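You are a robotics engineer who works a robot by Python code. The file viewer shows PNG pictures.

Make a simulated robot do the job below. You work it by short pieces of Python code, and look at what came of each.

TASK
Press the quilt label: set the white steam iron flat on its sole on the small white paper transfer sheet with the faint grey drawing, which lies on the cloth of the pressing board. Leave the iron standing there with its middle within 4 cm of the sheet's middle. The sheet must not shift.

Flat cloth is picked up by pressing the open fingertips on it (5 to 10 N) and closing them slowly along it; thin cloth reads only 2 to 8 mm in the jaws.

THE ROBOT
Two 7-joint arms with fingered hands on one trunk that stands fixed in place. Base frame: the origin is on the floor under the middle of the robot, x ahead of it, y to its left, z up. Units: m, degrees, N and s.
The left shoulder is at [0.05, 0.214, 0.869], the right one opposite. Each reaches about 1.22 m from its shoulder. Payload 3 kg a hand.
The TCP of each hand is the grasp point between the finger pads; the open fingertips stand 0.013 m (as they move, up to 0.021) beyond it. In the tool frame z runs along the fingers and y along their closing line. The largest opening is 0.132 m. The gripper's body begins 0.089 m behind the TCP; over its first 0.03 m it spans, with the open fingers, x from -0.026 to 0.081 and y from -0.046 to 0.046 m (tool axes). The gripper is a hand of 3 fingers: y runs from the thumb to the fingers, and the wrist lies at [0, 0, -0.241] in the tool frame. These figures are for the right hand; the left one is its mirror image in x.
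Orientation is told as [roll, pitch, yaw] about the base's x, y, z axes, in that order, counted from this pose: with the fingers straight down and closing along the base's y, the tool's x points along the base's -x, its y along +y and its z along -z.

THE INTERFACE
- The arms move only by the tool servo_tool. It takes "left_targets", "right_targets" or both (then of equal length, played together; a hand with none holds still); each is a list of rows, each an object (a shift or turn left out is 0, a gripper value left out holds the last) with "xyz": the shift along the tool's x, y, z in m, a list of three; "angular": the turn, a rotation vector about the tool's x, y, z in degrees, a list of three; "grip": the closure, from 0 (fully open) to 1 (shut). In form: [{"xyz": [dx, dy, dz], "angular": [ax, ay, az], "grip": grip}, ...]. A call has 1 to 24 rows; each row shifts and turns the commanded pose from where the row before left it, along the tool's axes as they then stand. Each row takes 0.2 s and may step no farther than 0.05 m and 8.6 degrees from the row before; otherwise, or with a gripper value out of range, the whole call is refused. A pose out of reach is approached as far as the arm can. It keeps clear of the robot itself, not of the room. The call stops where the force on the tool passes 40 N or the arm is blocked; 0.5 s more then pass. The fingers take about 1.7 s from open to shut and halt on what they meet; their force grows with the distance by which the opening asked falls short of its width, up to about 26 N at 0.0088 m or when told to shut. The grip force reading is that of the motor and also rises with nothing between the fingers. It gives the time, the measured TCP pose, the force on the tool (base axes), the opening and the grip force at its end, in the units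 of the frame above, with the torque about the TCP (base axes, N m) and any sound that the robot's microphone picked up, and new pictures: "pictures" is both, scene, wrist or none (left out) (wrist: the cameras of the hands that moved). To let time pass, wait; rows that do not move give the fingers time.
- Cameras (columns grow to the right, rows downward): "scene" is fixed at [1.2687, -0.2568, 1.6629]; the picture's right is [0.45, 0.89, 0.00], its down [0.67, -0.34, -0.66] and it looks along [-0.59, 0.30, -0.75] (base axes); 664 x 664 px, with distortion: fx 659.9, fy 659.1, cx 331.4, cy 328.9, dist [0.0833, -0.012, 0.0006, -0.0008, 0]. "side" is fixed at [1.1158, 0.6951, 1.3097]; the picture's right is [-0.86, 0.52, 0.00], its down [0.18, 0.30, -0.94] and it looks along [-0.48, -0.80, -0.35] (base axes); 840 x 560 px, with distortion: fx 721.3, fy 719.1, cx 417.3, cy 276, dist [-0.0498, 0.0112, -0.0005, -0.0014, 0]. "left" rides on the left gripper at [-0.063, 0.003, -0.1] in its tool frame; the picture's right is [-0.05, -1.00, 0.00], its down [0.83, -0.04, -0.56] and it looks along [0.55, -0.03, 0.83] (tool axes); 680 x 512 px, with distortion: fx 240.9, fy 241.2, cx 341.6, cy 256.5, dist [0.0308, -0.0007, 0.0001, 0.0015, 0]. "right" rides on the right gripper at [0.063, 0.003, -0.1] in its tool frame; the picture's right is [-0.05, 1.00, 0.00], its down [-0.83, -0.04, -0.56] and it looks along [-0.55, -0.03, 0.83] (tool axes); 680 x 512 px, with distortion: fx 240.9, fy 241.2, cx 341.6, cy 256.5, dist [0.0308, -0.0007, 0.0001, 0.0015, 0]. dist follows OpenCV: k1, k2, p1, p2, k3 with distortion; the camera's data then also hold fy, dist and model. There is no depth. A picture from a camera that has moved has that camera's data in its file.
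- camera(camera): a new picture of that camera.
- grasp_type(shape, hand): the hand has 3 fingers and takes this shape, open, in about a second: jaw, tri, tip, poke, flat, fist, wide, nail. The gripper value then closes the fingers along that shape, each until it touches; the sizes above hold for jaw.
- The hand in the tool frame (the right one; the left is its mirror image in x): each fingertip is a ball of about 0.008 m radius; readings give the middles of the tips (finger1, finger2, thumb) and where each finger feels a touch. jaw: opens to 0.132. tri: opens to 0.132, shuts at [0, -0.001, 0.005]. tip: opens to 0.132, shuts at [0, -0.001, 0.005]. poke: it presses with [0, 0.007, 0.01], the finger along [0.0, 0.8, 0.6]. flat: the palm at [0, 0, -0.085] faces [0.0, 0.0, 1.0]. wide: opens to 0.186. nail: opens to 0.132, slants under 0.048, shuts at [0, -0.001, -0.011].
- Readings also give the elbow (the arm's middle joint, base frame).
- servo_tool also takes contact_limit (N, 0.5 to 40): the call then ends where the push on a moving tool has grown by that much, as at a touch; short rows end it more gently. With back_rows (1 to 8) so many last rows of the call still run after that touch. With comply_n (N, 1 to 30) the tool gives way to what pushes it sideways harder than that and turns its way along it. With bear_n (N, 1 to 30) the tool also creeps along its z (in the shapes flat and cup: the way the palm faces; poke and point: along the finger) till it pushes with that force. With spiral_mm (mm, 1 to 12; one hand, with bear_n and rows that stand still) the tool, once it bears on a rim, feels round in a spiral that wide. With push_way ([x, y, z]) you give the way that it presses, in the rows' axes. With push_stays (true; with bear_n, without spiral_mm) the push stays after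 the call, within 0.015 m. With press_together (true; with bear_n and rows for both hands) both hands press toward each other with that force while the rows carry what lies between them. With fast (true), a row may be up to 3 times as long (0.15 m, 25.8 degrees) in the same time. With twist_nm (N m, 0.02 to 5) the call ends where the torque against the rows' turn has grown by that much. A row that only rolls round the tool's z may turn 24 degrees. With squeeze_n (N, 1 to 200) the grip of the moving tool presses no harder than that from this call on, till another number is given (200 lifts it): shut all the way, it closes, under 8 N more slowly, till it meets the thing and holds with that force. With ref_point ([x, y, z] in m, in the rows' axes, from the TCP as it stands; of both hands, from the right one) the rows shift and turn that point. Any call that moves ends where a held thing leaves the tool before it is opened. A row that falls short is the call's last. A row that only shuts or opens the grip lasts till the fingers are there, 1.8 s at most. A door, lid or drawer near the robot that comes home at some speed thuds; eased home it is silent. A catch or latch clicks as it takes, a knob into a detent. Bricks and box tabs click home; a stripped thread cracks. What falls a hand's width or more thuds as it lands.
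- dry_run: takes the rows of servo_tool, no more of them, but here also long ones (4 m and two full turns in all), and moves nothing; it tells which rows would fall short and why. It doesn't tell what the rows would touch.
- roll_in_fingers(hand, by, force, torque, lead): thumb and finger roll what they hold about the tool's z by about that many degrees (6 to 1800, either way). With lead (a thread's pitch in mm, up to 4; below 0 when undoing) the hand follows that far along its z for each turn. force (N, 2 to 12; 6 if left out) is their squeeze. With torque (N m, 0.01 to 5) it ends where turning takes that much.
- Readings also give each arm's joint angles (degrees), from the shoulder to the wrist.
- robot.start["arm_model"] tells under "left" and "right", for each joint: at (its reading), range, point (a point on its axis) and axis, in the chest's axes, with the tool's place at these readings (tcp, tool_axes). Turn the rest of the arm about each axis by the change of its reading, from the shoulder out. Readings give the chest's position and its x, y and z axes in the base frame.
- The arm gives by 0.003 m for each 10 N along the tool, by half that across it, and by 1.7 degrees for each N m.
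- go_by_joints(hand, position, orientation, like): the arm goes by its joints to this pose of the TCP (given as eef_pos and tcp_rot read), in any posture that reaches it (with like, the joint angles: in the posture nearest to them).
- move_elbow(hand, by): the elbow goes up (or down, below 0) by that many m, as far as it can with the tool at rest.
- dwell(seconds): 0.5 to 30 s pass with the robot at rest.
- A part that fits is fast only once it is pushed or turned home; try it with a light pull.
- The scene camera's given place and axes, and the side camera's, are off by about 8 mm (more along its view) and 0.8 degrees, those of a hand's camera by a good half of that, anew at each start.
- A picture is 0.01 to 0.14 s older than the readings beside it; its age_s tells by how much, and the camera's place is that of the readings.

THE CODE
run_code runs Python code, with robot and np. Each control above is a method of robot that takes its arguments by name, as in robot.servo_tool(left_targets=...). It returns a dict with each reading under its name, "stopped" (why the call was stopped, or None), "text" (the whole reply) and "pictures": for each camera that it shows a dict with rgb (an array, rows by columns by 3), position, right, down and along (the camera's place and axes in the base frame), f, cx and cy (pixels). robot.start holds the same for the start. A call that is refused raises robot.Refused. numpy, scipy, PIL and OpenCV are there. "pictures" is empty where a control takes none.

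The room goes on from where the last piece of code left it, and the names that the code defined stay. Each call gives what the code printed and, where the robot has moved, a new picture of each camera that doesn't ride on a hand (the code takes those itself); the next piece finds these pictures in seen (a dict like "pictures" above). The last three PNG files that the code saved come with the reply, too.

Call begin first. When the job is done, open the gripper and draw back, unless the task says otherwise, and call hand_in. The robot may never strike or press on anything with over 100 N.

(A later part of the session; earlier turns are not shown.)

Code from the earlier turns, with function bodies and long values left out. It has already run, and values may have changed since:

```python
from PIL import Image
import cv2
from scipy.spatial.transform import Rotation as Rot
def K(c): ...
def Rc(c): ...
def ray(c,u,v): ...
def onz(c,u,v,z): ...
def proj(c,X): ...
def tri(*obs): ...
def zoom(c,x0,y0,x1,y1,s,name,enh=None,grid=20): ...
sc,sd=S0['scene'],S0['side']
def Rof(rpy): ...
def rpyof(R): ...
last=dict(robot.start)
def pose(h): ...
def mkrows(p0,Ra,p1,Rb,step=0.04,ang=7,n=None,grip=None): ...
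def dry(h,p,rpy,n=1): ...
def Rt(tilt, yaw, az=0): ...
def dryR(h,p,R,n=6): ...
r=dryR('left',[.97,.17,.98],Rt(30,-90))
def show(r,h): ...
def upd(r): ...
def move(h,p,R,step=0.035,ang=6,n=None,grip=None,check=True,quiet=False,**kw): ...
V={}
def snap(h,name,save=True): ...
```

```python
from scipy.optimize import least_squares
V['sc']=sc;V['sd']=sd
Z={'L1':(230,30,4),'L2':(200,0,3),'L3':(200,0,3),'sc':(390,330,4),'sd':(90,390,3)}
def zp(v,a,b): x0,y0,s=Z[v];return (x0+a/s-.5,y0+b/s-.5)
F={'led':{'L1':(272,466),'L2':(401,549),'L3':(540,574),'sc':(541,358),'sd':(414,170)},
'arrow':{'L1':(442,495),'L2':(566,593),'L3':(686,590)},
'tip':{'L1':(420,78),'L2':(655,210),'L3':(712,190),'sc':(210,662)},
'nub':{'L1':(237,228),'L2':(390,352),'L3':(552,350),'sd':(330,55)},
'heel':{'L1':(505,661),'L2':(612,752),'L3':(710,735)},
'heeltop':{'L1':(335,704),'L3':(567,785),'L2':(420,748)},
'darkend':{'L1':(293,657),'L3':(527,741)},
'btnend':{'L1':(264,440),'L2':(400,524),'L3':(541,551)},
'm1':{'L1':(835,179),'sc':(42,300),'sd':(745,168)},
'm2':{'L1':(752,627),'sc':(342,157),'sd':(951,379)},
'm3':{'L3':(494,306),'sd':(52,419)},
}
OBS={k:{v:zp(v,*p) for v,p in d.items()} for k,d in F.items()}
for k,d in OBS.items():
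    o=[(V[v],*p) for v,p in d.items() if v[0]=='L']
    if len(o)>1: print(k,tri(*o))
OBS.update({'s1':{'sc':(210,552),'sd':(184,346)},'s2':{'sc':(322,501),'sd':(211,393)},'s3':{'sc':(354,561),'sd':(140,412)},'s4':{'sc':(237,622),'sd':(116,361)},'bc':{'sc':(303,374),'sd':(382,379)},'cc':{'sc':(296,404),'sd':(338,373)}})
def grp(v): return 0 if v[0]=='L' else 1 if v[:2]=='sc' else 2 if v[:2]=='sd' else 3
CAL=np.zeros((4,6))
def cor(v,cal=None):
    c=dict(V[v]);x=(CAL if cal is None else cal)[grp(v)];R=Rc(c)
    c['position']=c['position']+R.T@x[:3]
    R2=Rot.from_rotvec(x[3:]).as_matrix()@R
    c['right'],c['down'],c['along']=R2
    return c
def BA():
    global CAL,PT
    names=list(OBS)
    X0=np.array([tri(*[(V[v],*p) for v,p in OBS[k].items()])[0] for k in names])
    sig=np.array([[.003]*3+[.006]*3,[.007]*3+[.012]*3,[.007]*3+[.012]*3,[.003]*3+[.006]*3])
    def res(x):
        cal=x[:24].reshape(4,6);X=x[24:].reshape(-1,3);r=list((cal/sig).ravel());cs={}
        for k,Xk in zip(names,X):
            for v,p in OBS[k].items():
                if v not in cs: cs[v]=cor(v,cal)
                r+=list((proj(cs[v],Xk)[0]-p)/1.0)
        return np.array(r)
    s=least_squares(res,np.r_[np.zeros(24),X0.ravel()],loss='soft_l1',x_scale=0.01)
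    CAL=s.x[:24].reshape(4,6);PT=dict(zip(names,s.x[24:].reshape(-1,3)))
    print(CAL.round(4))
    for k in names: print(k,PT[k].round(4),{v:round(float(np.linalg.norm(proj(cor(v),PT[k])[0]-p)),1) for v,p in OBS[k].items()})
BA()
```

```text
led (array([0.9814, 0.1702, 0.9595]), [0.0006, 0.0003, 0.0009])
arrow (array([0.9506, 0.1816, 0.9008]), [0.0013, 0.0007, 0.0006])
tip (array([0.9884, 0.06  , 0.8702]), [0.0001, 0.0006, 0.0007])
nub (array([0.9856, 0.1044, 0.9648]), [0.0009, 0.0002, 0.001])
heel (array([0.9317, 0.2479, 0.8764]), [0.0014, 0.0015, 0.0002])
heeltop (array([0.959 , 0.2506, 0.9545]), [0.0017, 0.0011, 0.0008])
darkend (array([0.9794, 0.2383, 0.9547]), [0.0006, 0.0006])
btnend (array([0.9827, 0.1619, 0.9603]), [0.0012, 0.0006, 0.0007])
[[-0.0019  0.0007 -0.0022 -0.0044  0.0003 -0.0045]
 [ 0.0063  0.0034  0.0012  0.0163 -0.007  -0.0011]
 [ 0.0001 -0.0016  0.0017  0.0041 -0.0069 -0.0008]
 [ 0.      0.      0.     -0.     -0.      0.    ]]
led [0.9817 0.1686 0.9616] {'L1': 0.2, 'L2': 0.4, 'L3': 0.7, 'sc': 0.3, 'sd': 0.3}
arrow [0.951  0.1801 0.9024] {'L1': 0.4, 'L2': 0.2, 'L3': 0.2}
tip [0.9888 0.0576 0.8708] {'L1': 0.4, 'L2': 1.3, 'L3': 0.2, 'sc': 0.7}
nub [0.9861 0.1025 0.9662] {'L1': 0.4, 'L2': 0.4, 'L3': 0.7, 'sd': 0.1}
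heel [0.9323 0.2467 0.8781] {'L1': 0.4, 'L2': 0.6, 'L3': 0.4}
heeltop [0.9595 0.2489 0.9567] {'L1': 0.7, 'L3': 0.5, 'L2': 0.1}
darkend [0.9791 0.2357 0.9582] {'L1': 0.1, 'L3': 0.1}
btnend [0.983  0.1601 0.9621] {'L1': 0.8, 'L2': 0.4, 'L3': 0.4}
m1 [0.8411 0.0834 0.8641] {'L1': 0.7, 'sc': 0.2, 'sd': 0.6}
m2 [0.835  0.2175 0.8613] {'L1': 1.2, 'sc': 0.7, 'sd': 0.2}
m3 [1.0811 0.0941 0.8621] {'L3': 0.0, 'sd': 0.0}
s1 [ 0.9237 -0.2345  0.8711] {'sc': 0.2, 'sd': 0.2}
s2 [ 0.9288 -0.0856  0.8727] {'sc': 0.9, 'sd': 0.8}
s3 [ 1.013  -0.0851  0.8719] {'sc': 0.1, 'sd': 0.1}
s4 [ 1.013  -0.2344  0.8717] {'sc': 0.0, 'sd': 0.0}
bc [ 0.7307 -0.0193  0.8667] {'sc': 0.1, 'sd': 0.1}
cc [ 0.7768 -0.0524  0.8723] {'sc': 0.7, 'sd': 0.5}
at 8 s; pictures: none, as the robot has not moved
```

```python
ax_y=np.array([-0.052,1,0]);ax_y/=np.linalg.norm(ax_y);ax_x=np.array([ax_y[1],-ax_y[0],0])
O=np.array([PT['led'][0],PT['led'][1],0])
def loc(X): d=X-O;return np.array([d@ax_x,d@ax_y,d[2]])
def onx(v,a,b,x):
    o,d=ray(cor(v),*zp(v,a,b));t=(x-(o-O)@ax_x)/(d@ax_x);return loc(o+d*t).round(4)
def onzz(v,a,b,z): return loc(onz(cor(v),*zp(v,a,b),z)).round(4)
print('L2 underside',[onx('L2',a,b,-.012) for a,b in[(466,490),(462,560),(458,620),(455,668)]])
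print('L2 top edge',[onx('L2',a,b,-.014) for a,b in[(418,490),(416,560),(413,620)]])
print('front pillar',onx('L2',490,477,0),onx('L2',480,322,0),'rear pillar',onx('L2',460,668,0))
print('L3 far edge',[onzz('L3',a,b,.955) for a,b in[(507,480),(500,560),(498,640),(499,720)]])
print('L3 near lower edge',[onzz('L3',a,b,.943) for a,b in[(624,480),(612,560),(603,640),(592,710)]])
print('L3 dark edges',[onzz('L3',a,b,.959) for a,b in[(504,560),(588,560),(505,640),(574,640)]])
print('dial near',tri((cor('L2'),*zp('L2',526,586)),(cor('L3'),*zp('L3',639,589)),(cor('L1'),*zp('L1',397,497))))
print('dial ends',onx('L2',515,514,0),onx('L2',515,634,0))
print('sc',[onzz('sc',a,b,.955) for a,b in[(500,322),(580,277)]],[onzz('sc',a,b,.943) for a,b in[(540,455),(620,410)]])
for k in ('tip','heel','heeltop','nub','btnend','darkend'): print(k,loc(PT[k]).round(4))
# reach
for t in (35,40,45,50,55):
  for az in (0,-10,-20,-30):
    R=Rot.from_euler('z',az,degrees=True).as_matrix()@Rt(t,-90)
    o=[]
    for z in (.955,1.0):
        tx=dryR('left',[.968,-.135,z],R,8)['text'];o.append('fall short' not in tx)
    print(t,az,o,end=' | ')
  print()
for t in (25,30,35,40): print(t,['fall short' not in dryR('left',[.985,.185,z],Rt(t,-90))['text'] for z in (.945,1.0)])
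```

```text
L2 underside [array([-0.012 , -0.023 ,  0.9402]), array([-0.012 ,  0.0027,  0.9401]), array([-0.012 ,  0.027 ,  0.9403]), array([-0.012 ,  0.048 ,  0.9404])]
L2 top edge [array([-0.014 , -0.0238,  0.9597]), array([-0.014 ,  0.0013,  0.9597]), array([-0.014 ,  0.0248,  0.9603])]
front pillar [ 0.     -0.0254  0.9258] [-0.     -0.0757  0.9341] rear pillar [-0.      0.0535  0.9333]
L3 far edge [array([ 0.0208, -0.0277,  0.955 ]), array([ 2.15e-02, -2.00e-04,  9.55e-01]), array([0.02  , 0.0304, 0.955 ]), array([0.0168, 0.0643, 0.955 ])]
L3 near lower edge [array([-0.0168, -0.0305,  0.943 ]), array([-0.0168, -0.0046,  0.943 ]), array([-0.0179,  0.0243,  0.943 ]), array([-0.0177,  0.0529,  0.943 ])]
L3 dark edges [array([ 0.0171, -0.0018,  0.959 ]), array([-0.0158, -0.0077,  0.959 ]), array([0.0142, 0.0277, 0.959 ]), array([-0.0145,  0.0204,  0.959 ])]
dial near (array([0.9652, 0.1814, 0.9127]), [0.0003, 0.0007, 0.0008])
dial ends [ 0.     -0.0113  0.9135] [0.     0.0398 0.908 ]
sc [array([-0.0192,  0.0022,  0.955 ]), array([-0.02  ,  0.0356,  0.955 ])] [array([ 0.0198, -0.0119,  0.943 ]), array([0.0195, 0.0205, 0.943 ])]
tip [ 0.0014 -0.1112  0.8708]
heel [-0.0452  0.0806  0.8781]
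heeltop [-0.018   0.0813  0.9567]
nub [ 0.001  -0.0663  0.9662]
btnend [ 9.000e-04 -8.500e-03  9.621e-01]
darkend [9.000e-04 6.710e-02 9.582e-01]
35 0 [False, False] | 35 -10 [False, False] | 35 -20 [False, False] | 35 -30 [False, False] | 
40 0 [False, False] | 40 -10 [False, False] | 40 -20 [True, False] | 40 -30 [False, False] | 
45 0 [True, False] | 45 -10 [True, True] | 45 -20 [True, True] | 45 -30 [True, True] | 
50 0 [True, True] | 50 -10 [True, True] | 50 -20 [True, True] | 50 -30 [True, True] | 
55 0 [True, True] | 55 -10 [True, True] | 55 -20 [True, True] | 55 -30 [True, True] | 
25 [False, False]
30 [True, False]
35 [True, True]
40 [True, True]
at 8 s; pictures: scene, side
```

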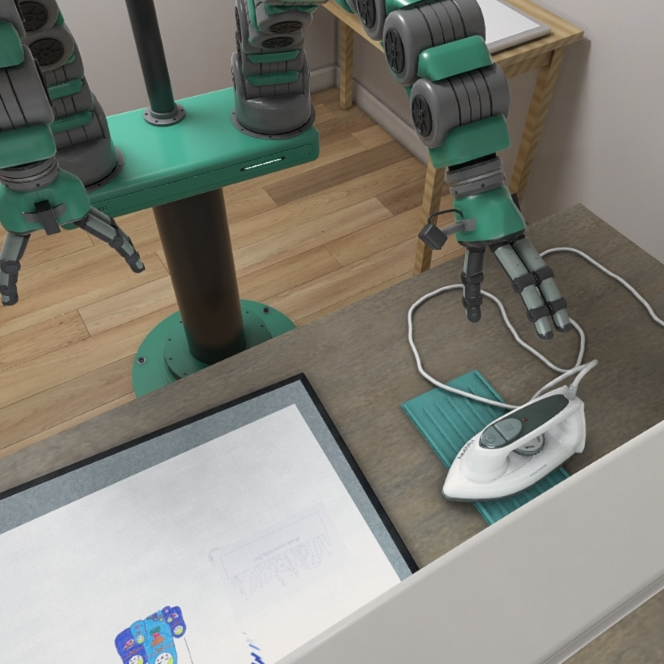

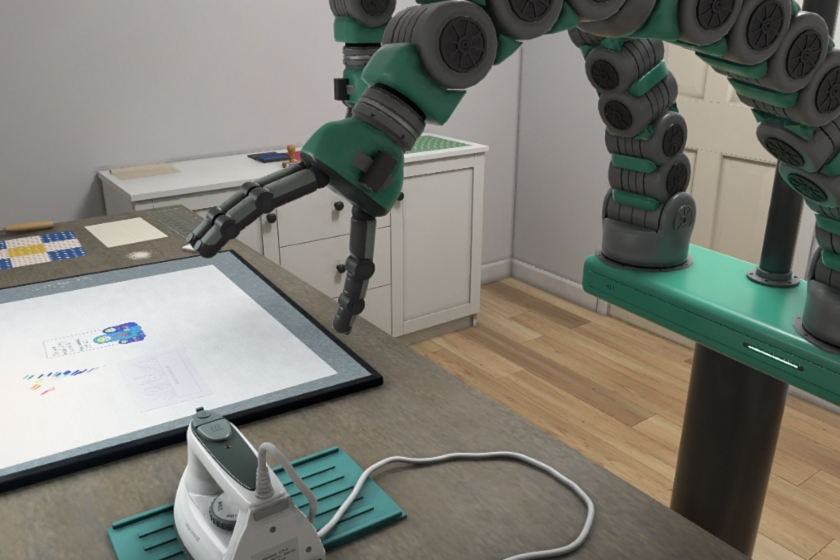

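```python
def grip(h,g,**kw):
    r=robot.servo_tool(**{h+'_targets':[{'grip':g}]},**kw);upd(r);return r
p=np.array([.90,.24,1.14]);d=cor('sd')['position']-p;d/=np.linalg.norm(d)
zt=np.array([np.sin(np.radians(60)),0,-np.cos(np.radians(60))]);zt-=d*(zt@d);zt/=np.linalg.norm(zt)
Rv=np.array([d,np.cross(zt,d),zt]).T
move('left',p,Rv)
def handview(name,s=5):
    snap('side',name,False);c=cor(name);p,R=pose('left')
    g=np.array([[p+R@np.array([0,y,z]) for y in np.arange(-.08,.08,.0002)] for z in np.arange(-.12,.03,.0002)]) if False else None
    ys=np.arange(-.07,.07,.00025);zs=np.arange(-.11,.03,.00025);Y,Zz=np.meshgrid(ys,zs)
    X=p+Y[...,None]*R[:,1]+Zz[...,None]*R[:,2]
    uv=proj(c,X.reshape(-1,3)).reshape(*Y.shape,2).astype(np.float32)
    im=cv2.remap(c['rgb'],uv[...,0],uv[...,1],cv2.INTER_CUBIC)
    im=(255*(im/255.)**.6).astype(np.uint8)
    for i in range(0,len(ys),40):
        for j in range(0,len(zs),40): cv2.circle(im,(i,j),1,(255,0,0),-1)
    cv2.circle(im,(280,440),4,(255,255,0),1)
    return im
ims=[]
for g,nm in((.56,'sdh1'),(.72,'sdh2'),(.85,'sdh3')):
    r=grip('left',g);print(g,r['left_finger_gap'],r['left_fingertips'])
    ims.append(handview(nm))
Image.fromarray(np.hstack(ims)).save('a.png')
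```

```text
stop None t 9.7
  eef_pos [0.898, 0.24, 1.1386];  tcp_rot [53.1, 19.1, -115.3];  ft_force [0.4, 0.9, -0.8];  torque [-0.03, 0.03, -0.02];  finger_gap 0.132;  finger_force 0.2;  joint angles [-18.3, 11.0, 18.8, 14.4, -11.0, 10.2, -47.9];
0.56 0.0576 [[-0.0119, 0.0366, 0.0066], [0.0117, 0.0359, 0.0057], [-0.0007, -0.0397, 0.0039]]
0.72 0.0368 [[-0.0123, 0.0275, 0.0047], [0.0122, 0.0273, 0.0048], [0.0001, -0.0271, 0.0042]]
0.85 0.0197 [[-0.0118, 0.0163, 0.0042], [0.0122, 0.0158, 0.0037], [0.0005, -0.015, 0.0024]]
at 14 s; pictures: scene, side, a.png
```

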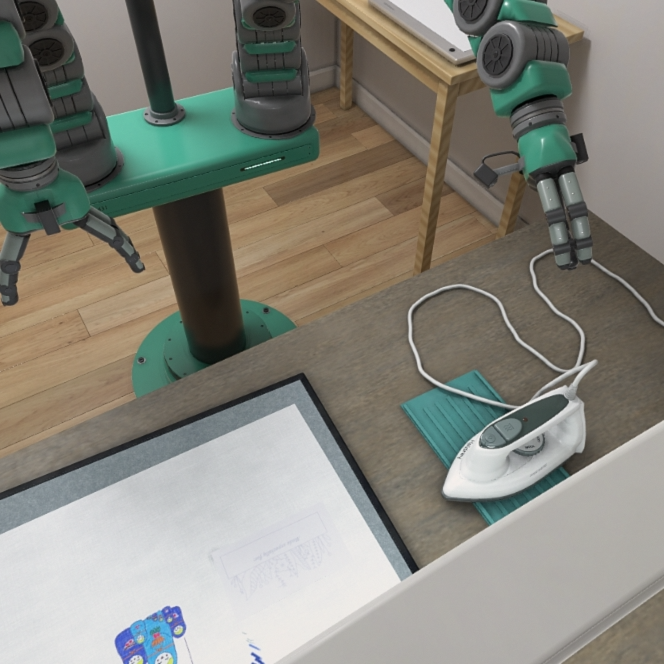

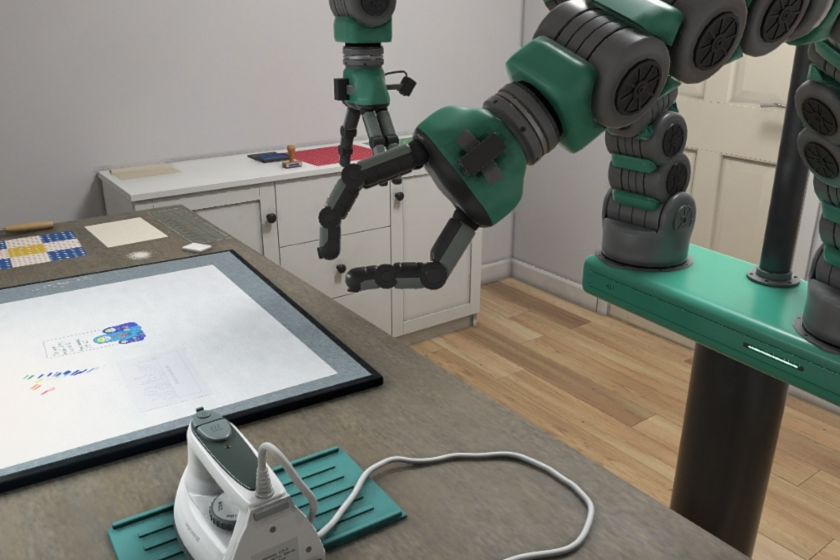

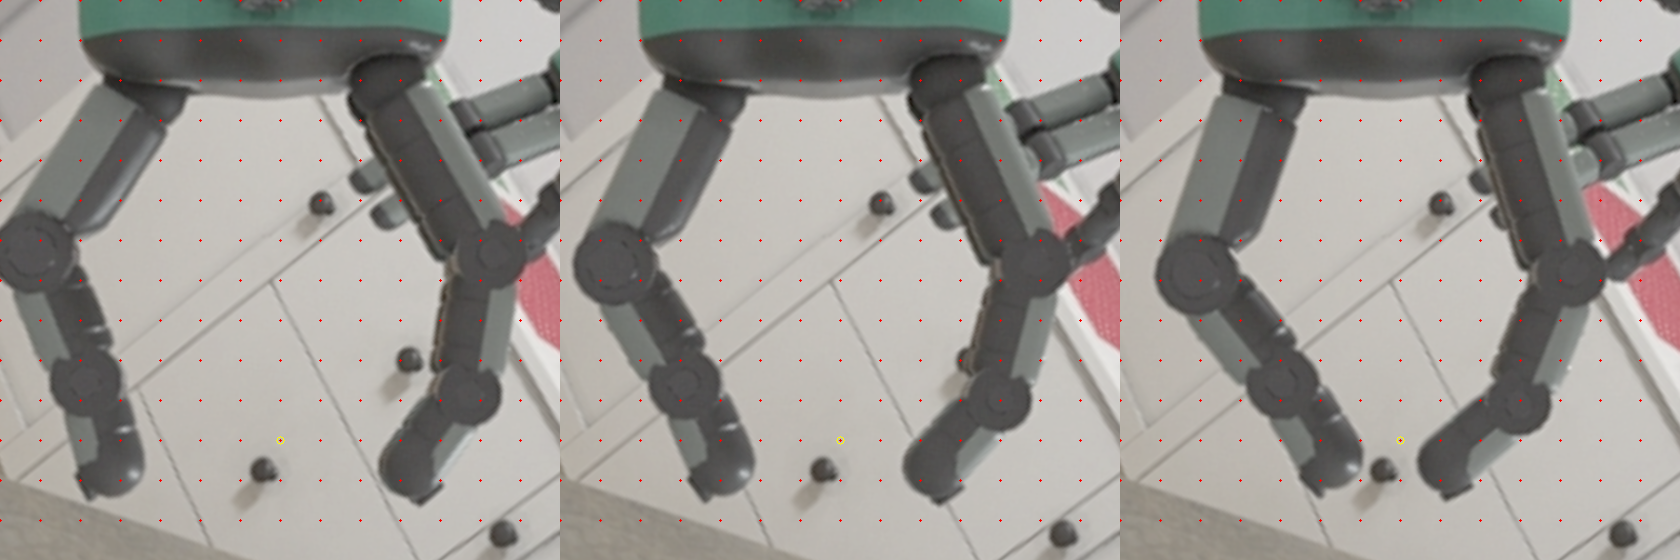

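```python
import time
move('left',[.90,.18,1.08],Rt(40,-93),grip=.5)
def RG(th,psi,yaw):
    # roll th about handle, lean psi about the closing line (fingers toward the iron's nose), iron yaw
    return Rot.from_euler('z',yaw,degrees=True).as_matrix()@Rt(th,-90)@Rot.from_euler('y',-psi,degrees=True).as_matrix()
print(RG(30,20,0).round(2))
SC=np.mean([PT[k] for k in('s1','s2','s3','s4')],0);print('sheet',SC)
def ok(p,R): return 'fall short' not in dryR('left',p,R,5)['text']
t0=time.time()
for psi in (0,12,20,28):
    pk=next((th for th in (28,30,32,34,36,38,40,44) if ok([.981,.18,.985],RG(th,psi,3))),None)
    out={}
    for yaw in (-20,-10,0,10,20):
        a=np.radians(yaw);g=np.array([SC[0]-.009,SC[1]+.004,.975])+.026*np.array([-np.sin(a),np.cos(a),0])
        out[yaw]=next((th for th in (28,30,32,34,36,38,40,44) if ok(g,RG(th,psi,yaw))),None)
    print(psi,'pick',pk,'place',out,round(time.time()-t0))
```

```text
stop None t 15.4
  eef_pos [0.899, 0.1799, 1.0793];  tcp_rot [40.2, 1.9, -92.1];  ft_force [-0.1, -0.8, -0.2];  torque [-0.02, 0.05, 0.01];  finger_gap 0.0654;  finger_force 0.1;  joint angles [-10.0, 14.4, 4.9, 12.5, -10.5, 15.5, 2.5];
[[ 0.17  0.87  0.47]
 [ 0.94  0.   -0.34]
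 [-0.3   0.5  -0.81]]
sheet [ 0.9696173  -0.15988954  0.87185617]
0 pick 32 place {-20: 44, -10: 44, 0: 44, 10: None, 20: None} 21
12 pick 32 place {-20: 44, -10: 40, 0: 38, 10: 38, 20: 40} 40
20 pick 32 place {-20: None, -10: 40, 0: 36, 10: 34, 20: 34} 54
28 pick 34 place {-20: None, -10: 44, 0: 36, 10: 32, 20: 28} 66
at 15 s; pictures: scene, side
```

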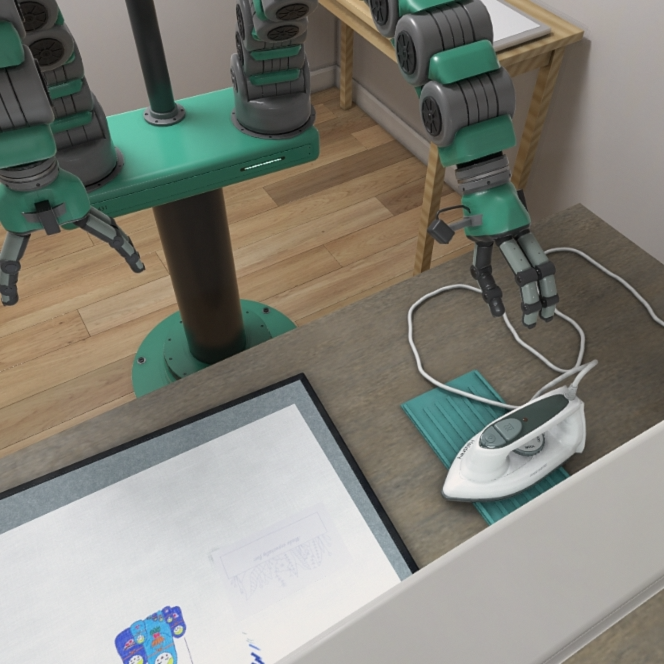

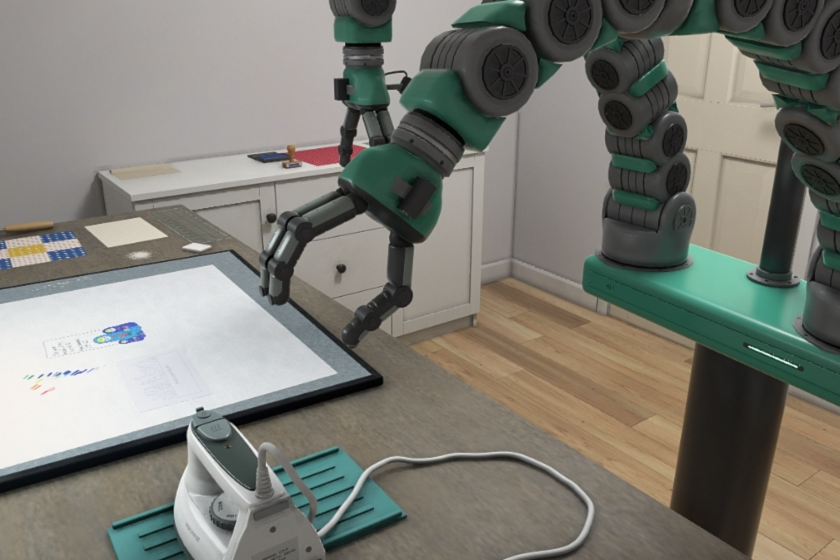

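```python
for th,psi in ((36,16),(36,18),(37,18),(36,20)):
  for yaw in (3,8,13):
    a=np.radians(yaw);g=np.array([SC[0]-.005,SC[1]+.002,0])+.015*np.array([-np.sin(a),np.cos(a),0])+[.003,0,0]
    zz=[z for z in (.955,.965,.975,.985,.995,1.005) if ok(g+[0,0,z],RG(th,psi,yaw))]
    print(th,psi,yaw,zz)
```

```text
36 16 3 []
36 16 8 []
36 16 13 []
36 18 3 []
36 18 8 []
36 18 13 []
37 18 3 [0.955]
37 18 8 [0.955]
37 18 13 [0.955]
36 20 3 []
36 20 8 [0.955]
36 20 13 [0.955, 0.965]
at 15 s; pictures: scene, side
```

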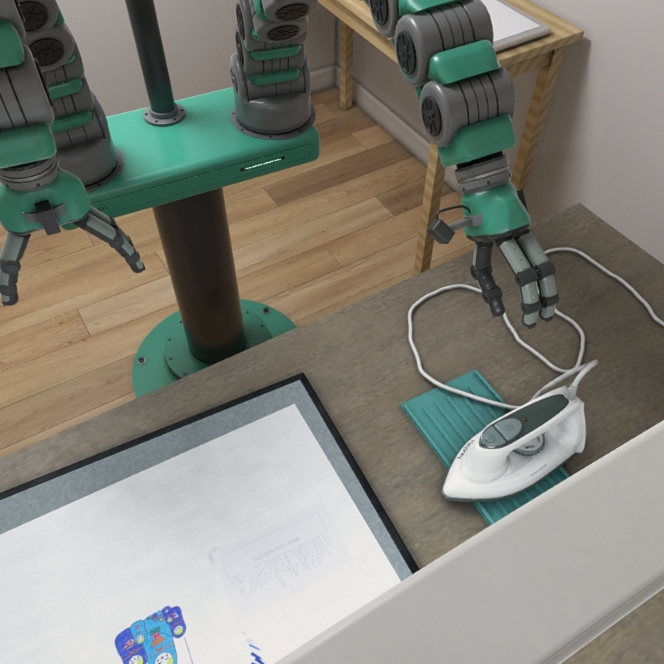

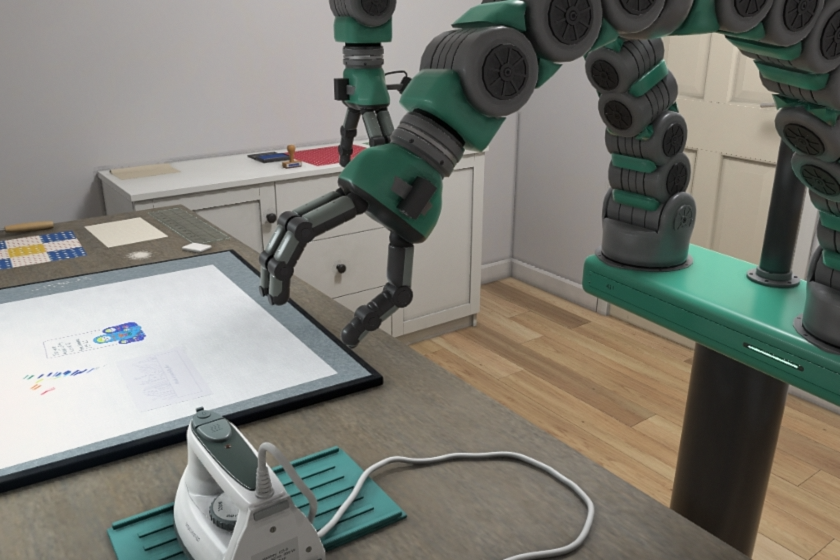

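```python
for th,psi in ((37,20),(39,20),(37,23),(41,14)):
  for yaw in (6,13,20):
    a=np.radians(yaw);g=np.array([SC[0]-.009,SC[1]+.005,0])+.020*np.array([-np.sin(a),np.cos(a),0])+[.003,0,0]
    zz=[z for z in (.965,.975,.985,.995,1.005,1.015) if ok(g+[0,0,z],RG(th,psi,yaw))]
    print(th,psi,yaw,g.round(3),zz)
  print('pick',[z for z in (.985,1.0,1.015,1.03) if ok([.984,.174,z],RG(th,psi,3))])
```

```text
37 20 6 [ 0.962 -0.135  0.   ] [0.965, 0.975, 0.985, 0.995]
37 20 13 [ 0.959 -0.135  0.   ] [0.965, 0.975, 0.985, 0.995, 1.005]
37 20 20 [ 0.957 -0.136  0.   ] [0.965, 0.975, 0.985, 0.995, 1.005]
pick [0.985, 1.0, 1.015, 1.03]
39 20 6 [ 0.962 -0.135  0.   ] [0.965, 0.975, 0.985, 0.995, 1.005, 1.015]
39 20 13 [ 0.959 -0.135  0.   ] [0.965, 0.975, 0.985, 0.995, 1.005, 1.015]
39 20 20 [ 0.957 -0.136  0.   ] [0.965, 0.975, 0.985, 0.995, 1.005, 1.015]
pick [0.985, 1.0, 1.015, 1.03]
37 23 6 [ 0.962 -0.135  0.   ] [0.965, 0.975, 0.985, 0.995, 1.005, 1.015]
37 23 13 [ 0.959 -0.135  0.   ] [0.965, 0.975, 0.985, 0.995, 1.005, 1.015]
37 23 20 [ 0.957 -0.136  0.   ] [0.965, 0.975, 0.985, 0.995, 1.005, 1.015]
pick [0.985, 1.0, 1.015, 1.03]
41 14 6 [ 0.962 -0.135  0.   ] [0.965, 0.975, 0.985, 0.995, 1.005, 1.015]
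41 14 13 [ 0.959 -0.135  0.   ] [0.965, 0.975, 0.985, 0.995, 1.005, 1.015]
41 14 20 [ 0.957 -0.136  0.   ] [0.965, 0.975, 0.985]
pick [0.985, 1.0, 1.015, 1.03]
at 15 s; pictures: scene, side
```

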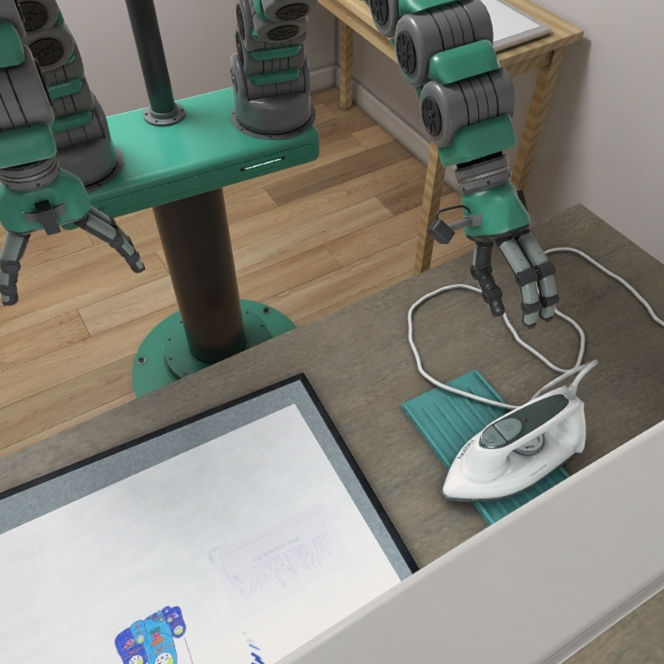

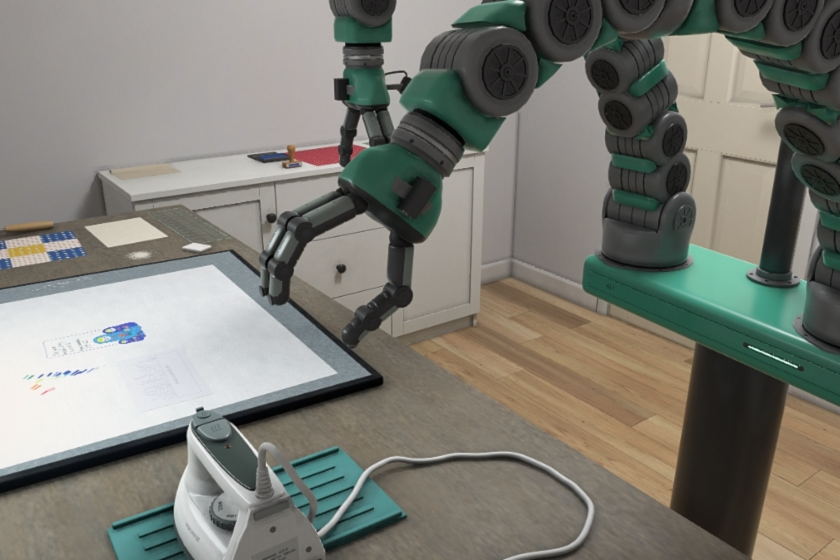

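```python
TH,PSI=37,20
Rg=RG(TH,PSI,3);zr=RG(TH,0,3)[:,2];yt=Rg[:,1]
HC=O+.001*ax_x+.002*ax_y+[0,0,.950]
G=HC+.004*zr+.001*yt
print(G)
move('left',G-.09*zr,Rg,grip=.59)
move('left',G-.045*zr,Rg,step=.012,contact_limit=4)
r=robot.dwell(seconds=.5);upd(r);show(r,'left');print(r['left_fingertips'])
def views(tag,x0=90,y0=330):
    snap('left','L'+tag,False);snap('side','sd'+tag,False);snap('scene','sc'+tag,False)
    zoom(V['L'+tag],180,60,540,400,3,'a.png');zoom(V['sd'+tag],x0,y0,x0+260,y0+230,4,'b.png');zoom(V['sc'+tag],420,320,620,520,5,'c.png')
views('4')
```

```text
[0.98575176 0.17084132 0.94740727]
stop None t 16.7
  eef_pos [0.9315, 0.1661, 1.0204];  tcp_rot [38.6, -15.5, -99.6];  ft_force [0.0, 0.1, 0.0];  torque [-0.04, -0.03, 0.01];  finger_gap 0.0538;  finger_force 0.0;  joint angles [-18.5, 18.7, 15.3, 7.2, 10.4, 19.6, -19.5];
stop None t 19.0
  eef_pos [0.9588, 0.1689, 0.9827];  tcp_rot [38.8, -16.1, -99.3];  ft_force [0.0, 0.0, 0.8];  torque [-0.01, 0.02, -0.05];  finger_gap 0.054;  finger_force 0.2;  joint angles [-18.7, 21.7, 15.5, 4.7, 15.7, 20.5, -20.7];
stop None t 19.5
  eef_pos [0.9587, 0.1689, 0.9831];  tcp_rot [38.8, -16.1, -99.3];  ft_force [-0.1, -0.8, 0.2];  torque [-0.03, -0.04, -0.02];  finger_gap 0.054;  finger_force 0.1;  joint angles [-18.7, 21.6, 15.5, 4.8, 15.6, 20.4, -20.7];
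[[-0.0122, 0.035, 0.0048], [0.0125, 0.0347, 0.0048], [-0.0002, -0.0357, 0.004]]
at 20 s; pictures: scene, side, a.png, b.png, c.png
```

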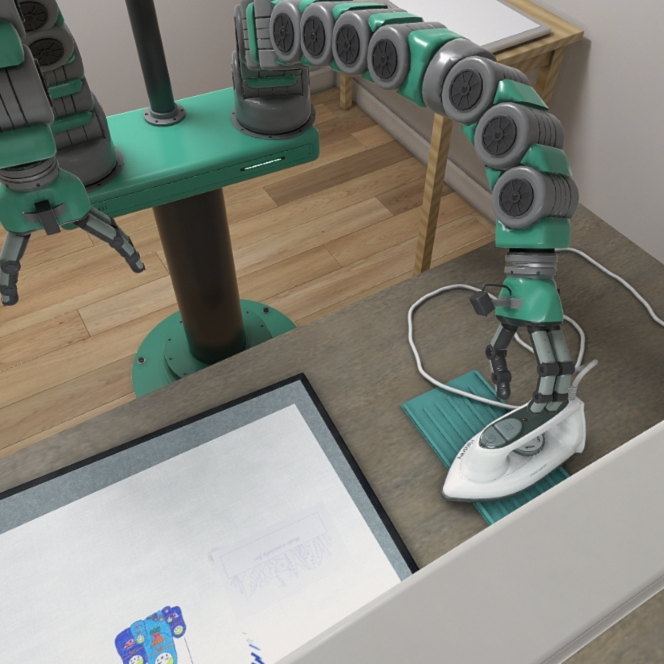

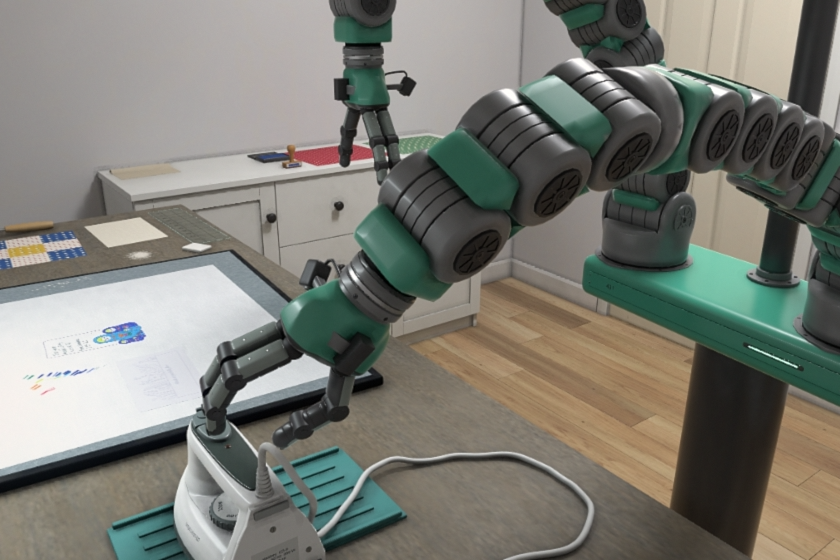

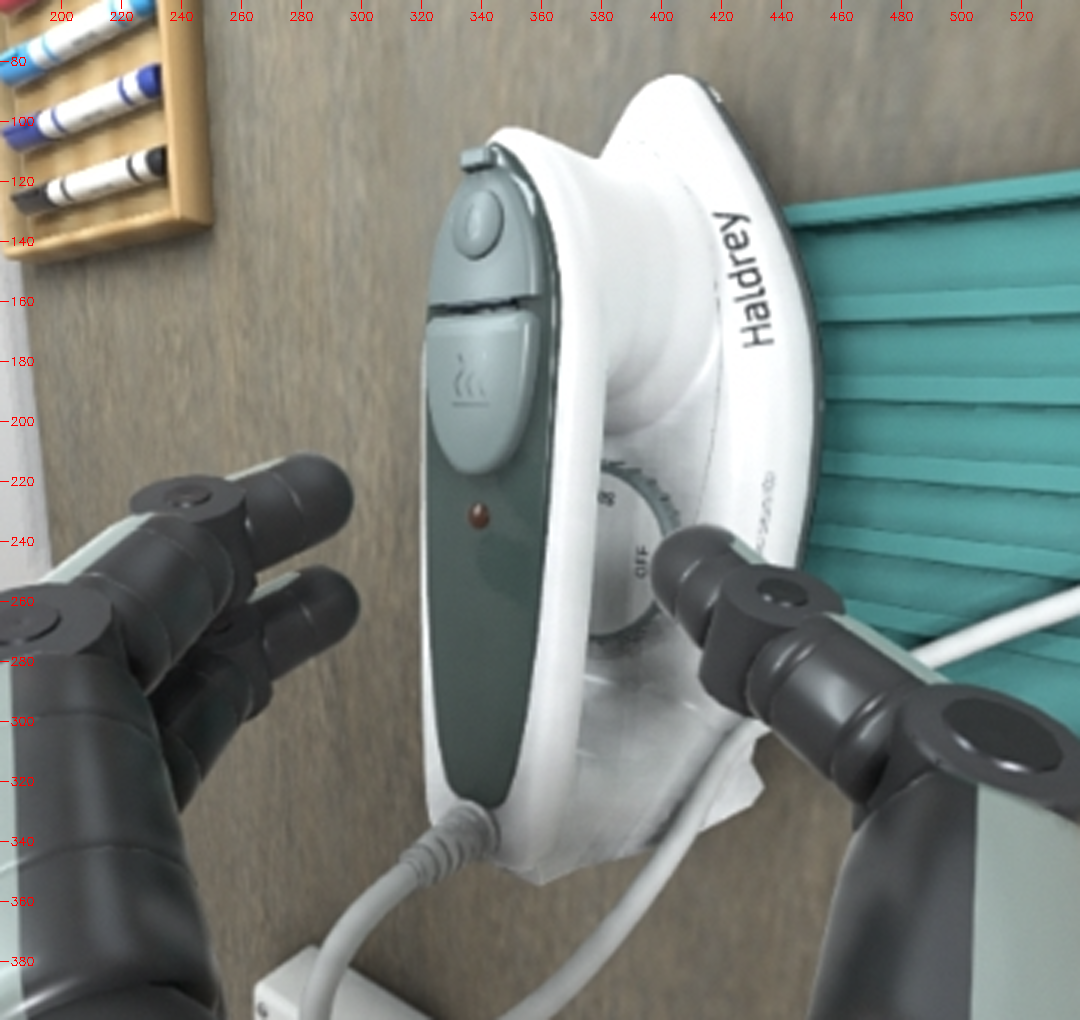

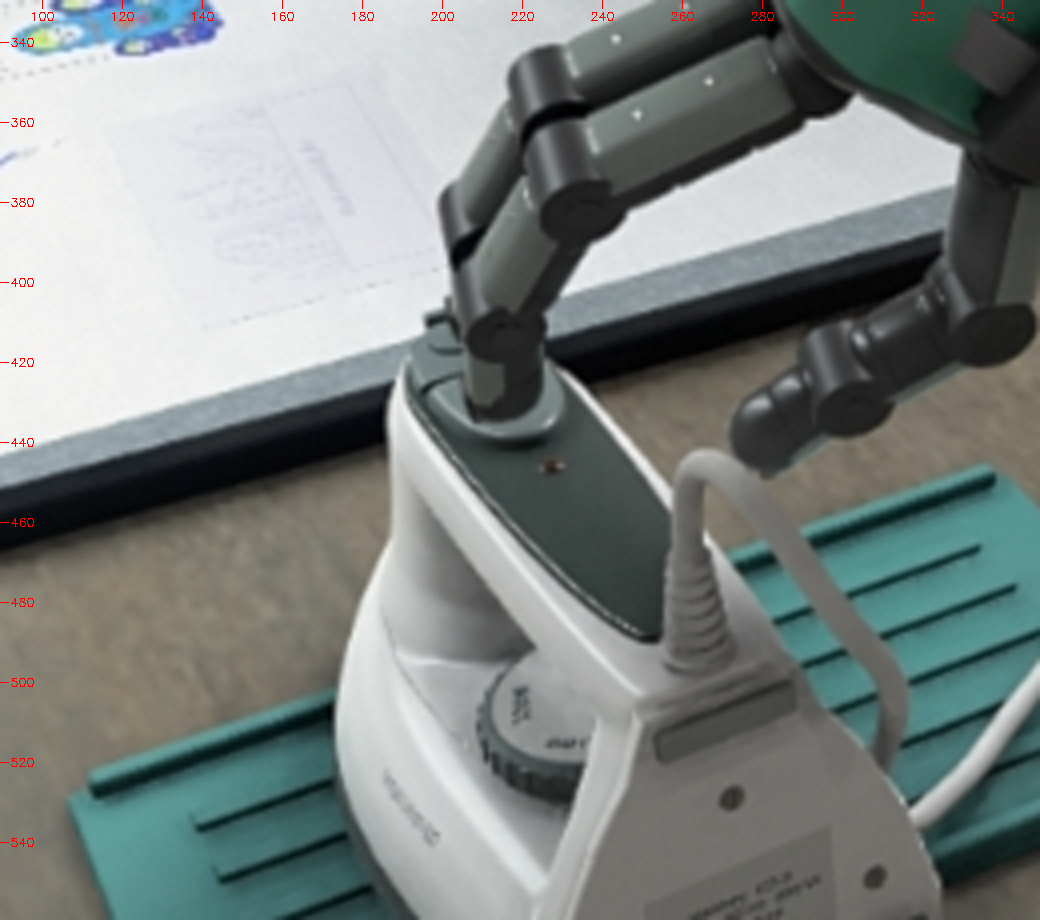

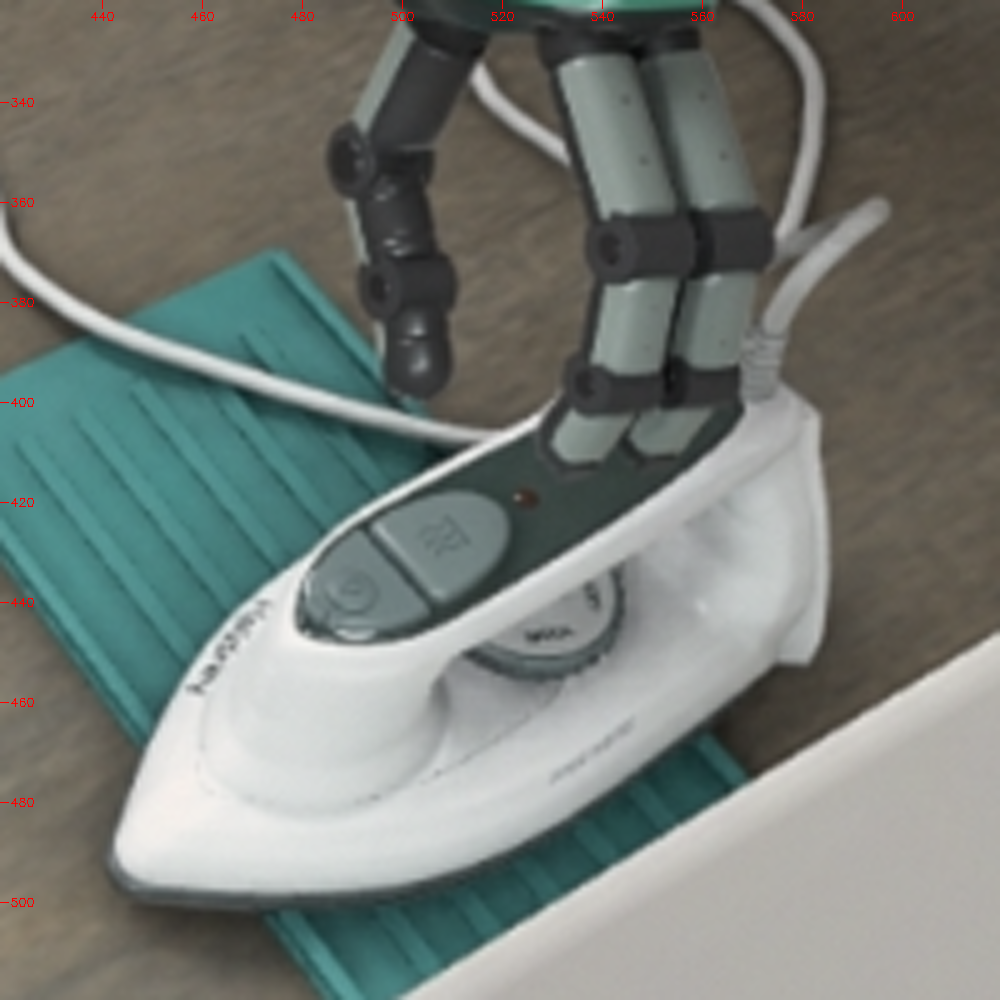

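```python
Z['L4']=(180,60,3)
c=cor('L4');p,R=pose('left')
print('led pred',proj(c,PT['led']),'seen',zp('L4',479,516))
for nm,(a,b),dz in (('far',(421,520),.007),('near',(597,540),-.007),('far',(421,610),.007),('near',(590,610),-.007)):
    o,d=ray(c,*zp('L4',a,b));t=((HC+dz*zr-o)@zr)/(d@zr);X=o+t*d
    print(nm,'y_t rel tcp',round((X-p)@yt,4),'rel HC',round((X-HC)@yt,4),loc(X).round(4))
for nm,(a,b),z in (('f2',(353,495),.005),('f1',(359,603),.005),('th',(653,570),.004)):
    o,d=ray(c,*zp('L4',a,b));t=((p+z*R[:,2]-o)@R[:,2])/(d@R[:,2]);print(nm,(R.T@(o+t*d-p)).round(4))
```

```text
led pred [[336.03095246 237.36395654]] seen (339.16666666666663, 231.5)
far y_t rel tcp 0.0165 rel HC 0.0173 [ 0.019  -0.      0.9548]
near y_t rel tcp -0.0215 rel HC -0.0207 [-1.970e-02  6.000e-04  9.431e-01]
far y_t rel tcp 0.0159 rel HC 0.0167 [0.0186 0.0211 0.9545]
near y_t rel tcp -0.0213 rel HC -0.0204 [-0.0195  0.0158  0.9433]
f2 [-0.0105  0.0244  0.005 ]
f1 [0.0106 0.0245 0.005 ]
th [ 0.0008 -0.0261  0.004 ]
at 20 s; pictures: none, as the robot has not moved
```

```python
move('left',G-.012*zr,Rg,step=.008,contact_limit=3)
move('left',G,Rg,step=.004,contact_limit=3)
r=robot.dwell(seconds=.5);upd(r);print(r['text'])
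views('5')
```

```text
stop None t 21.3
  eef_pos [0.9786, 0.1716, 0.9564];  tcp_rot [38.9, -16.1, -99.2];  ft_force [0.3, 0.3, 0.2];  torque [-0.01, 0.0, -0.02];  finger_gap 0.054;  finger_force 0.1;  joint angles [-17.9, 24.0, 15.0, 2.6, 19.4, 21.4, -20.7];
time: 22.7
left_eef_pos: [0.985, 0.1706, 0.9479]
left_tcp_rot: [38.5, -15.8, -99.3]
left_ft_force: [0.3, -0.3, 3.1]
left_torque: [0.01, 0.05, 0.0]
left_finger_gap: 0.0529
left_finger_force: 0.1
left_shape: jaw
left_fingertips: [[-0.0122, 0.035, 0.0048], [0.0125, 0.0347, 0.0048], [-0.0005, -0.035, 0.004]]
left_touch: [-, -, [0.005, -0.0395, 0.0139]]
left_joint angles: [-17.0, 25.2, 14.4, 1.2, 20.6, 22.3, -19.7]
left_elbow: [0.5713, 0.2256, 1.1688]
right_eef_pos: [0.617, -0.2776, 1.0866]
right_tcp_rot: [0.0, -0.1, 0.0]
right_ft_force: [0.1, 0.1, 0.5]
right_torque: [-0.01, 0.02, 0.0]
right_finger_gap: 0.1319
right_finger_force: 0.0
right_shape: jaw
right_fingertips: [[0.0119, 0.0746, 0.0052], [-0.0125, 0.0741, 0.0051], [0.0001, -0.075, 0.0049]]
right_joint angles: [-5.7, 8.7, 8.1, 14.8, -14.5, 31.1, -92.5]
right_elbow: [0.3686, -0.27, 1.4195]
left joints allow a turn about the tool's z of: [170.0, -190.0]
chest position: [0.0009, 0.0001, 0.9532]
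chest axes: [[1.0, 0.0, 0.0], [0.0, 1.0, 0.0], [0.0, 0.0, 1.0]]
stopped in row 3 (left hand): the force on the tool changed by as much as was asked; the commanded pose now lies on the row's line, as far along as the tool got
stop stopped in row 3 (left hand): the force on the tool changed by as much as was asked; the commanded pose now lies on the row's line, as far along as the tool got t 22.7
  eef_pos [0.985, 0.1706, 0.9479];  tcp_rot [38.5, -15.8, -99.3];  ft_force [0.3, -0.3, 3.1];  torque [0.01, 0.05, 0.0];  finger_gap 0.0529;  finger_force 0.1;  joint angles [-17.0, 25.2, 14.4, 1.2, 20.6, 22.3, -19.7];
time: 23.2
left_eef_pos: [0.9851, 0.1706, 0.9482]
left_tcp_rot: [38.5, -15.8, -99.4]
left_ft_force: [0.8, 0.8, 0.9]
left_mean force: [0.35, 0.35, 2.19]
left_torque: [-0.02, 0.06, 0.01]
left_finger_gap: 0.0534
left_finger_force: 0.1
left_shape: jaw
left_fingertips: [[-0.0122, 0.035, 0.0048], [0.0125, 0.0347, 0.0048], [-0.0005, -0.035, 0.004]]
left_touch: [-, -, [0.0047, -0.0389, 0.0129]]
left_joint angles: [-17.0, 25.2, 14.4, 1.1, 20.6, 22.3, -19.7]
left_elbow: [0.5713, 0.2256, 1.1688]
right_eef_pos: [0.6169, -0.2777, 1.0867]
right_tcp_rot: [0.0, -0.1, 0.0]
right_ft_force: [-0.3, 0.4, -0.4]
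right_mean force: [-0.08, -0.16, -0.01]
right_torque: [-0.01, 0.01, 0.0]
right_finger_gap: 0.1319
right_finger_force: 0.1
right_shape: jaw
right_fingertips: [[0.0119, 0.0746, 0.0052], [-0.0125, 0.0741, 0.0051], [0.0001, -0.075, 0.0049]]
right_joint angles: [-5.7, 8.7, 8.1, 14.8, -14.5, 31.1, -92.5]
right_elbow: [0.3686, -0.27, 1.4195]
chest position: [0.0009, 0.0001, 0.9532]
chest axes: [[1.0, 0.0, 0.0], [0.0, 1.0, 0.0], [0.0, 0.0, 1.0]]
at 23 s; pictures: scene, side, a.png, b.png, c.png
```

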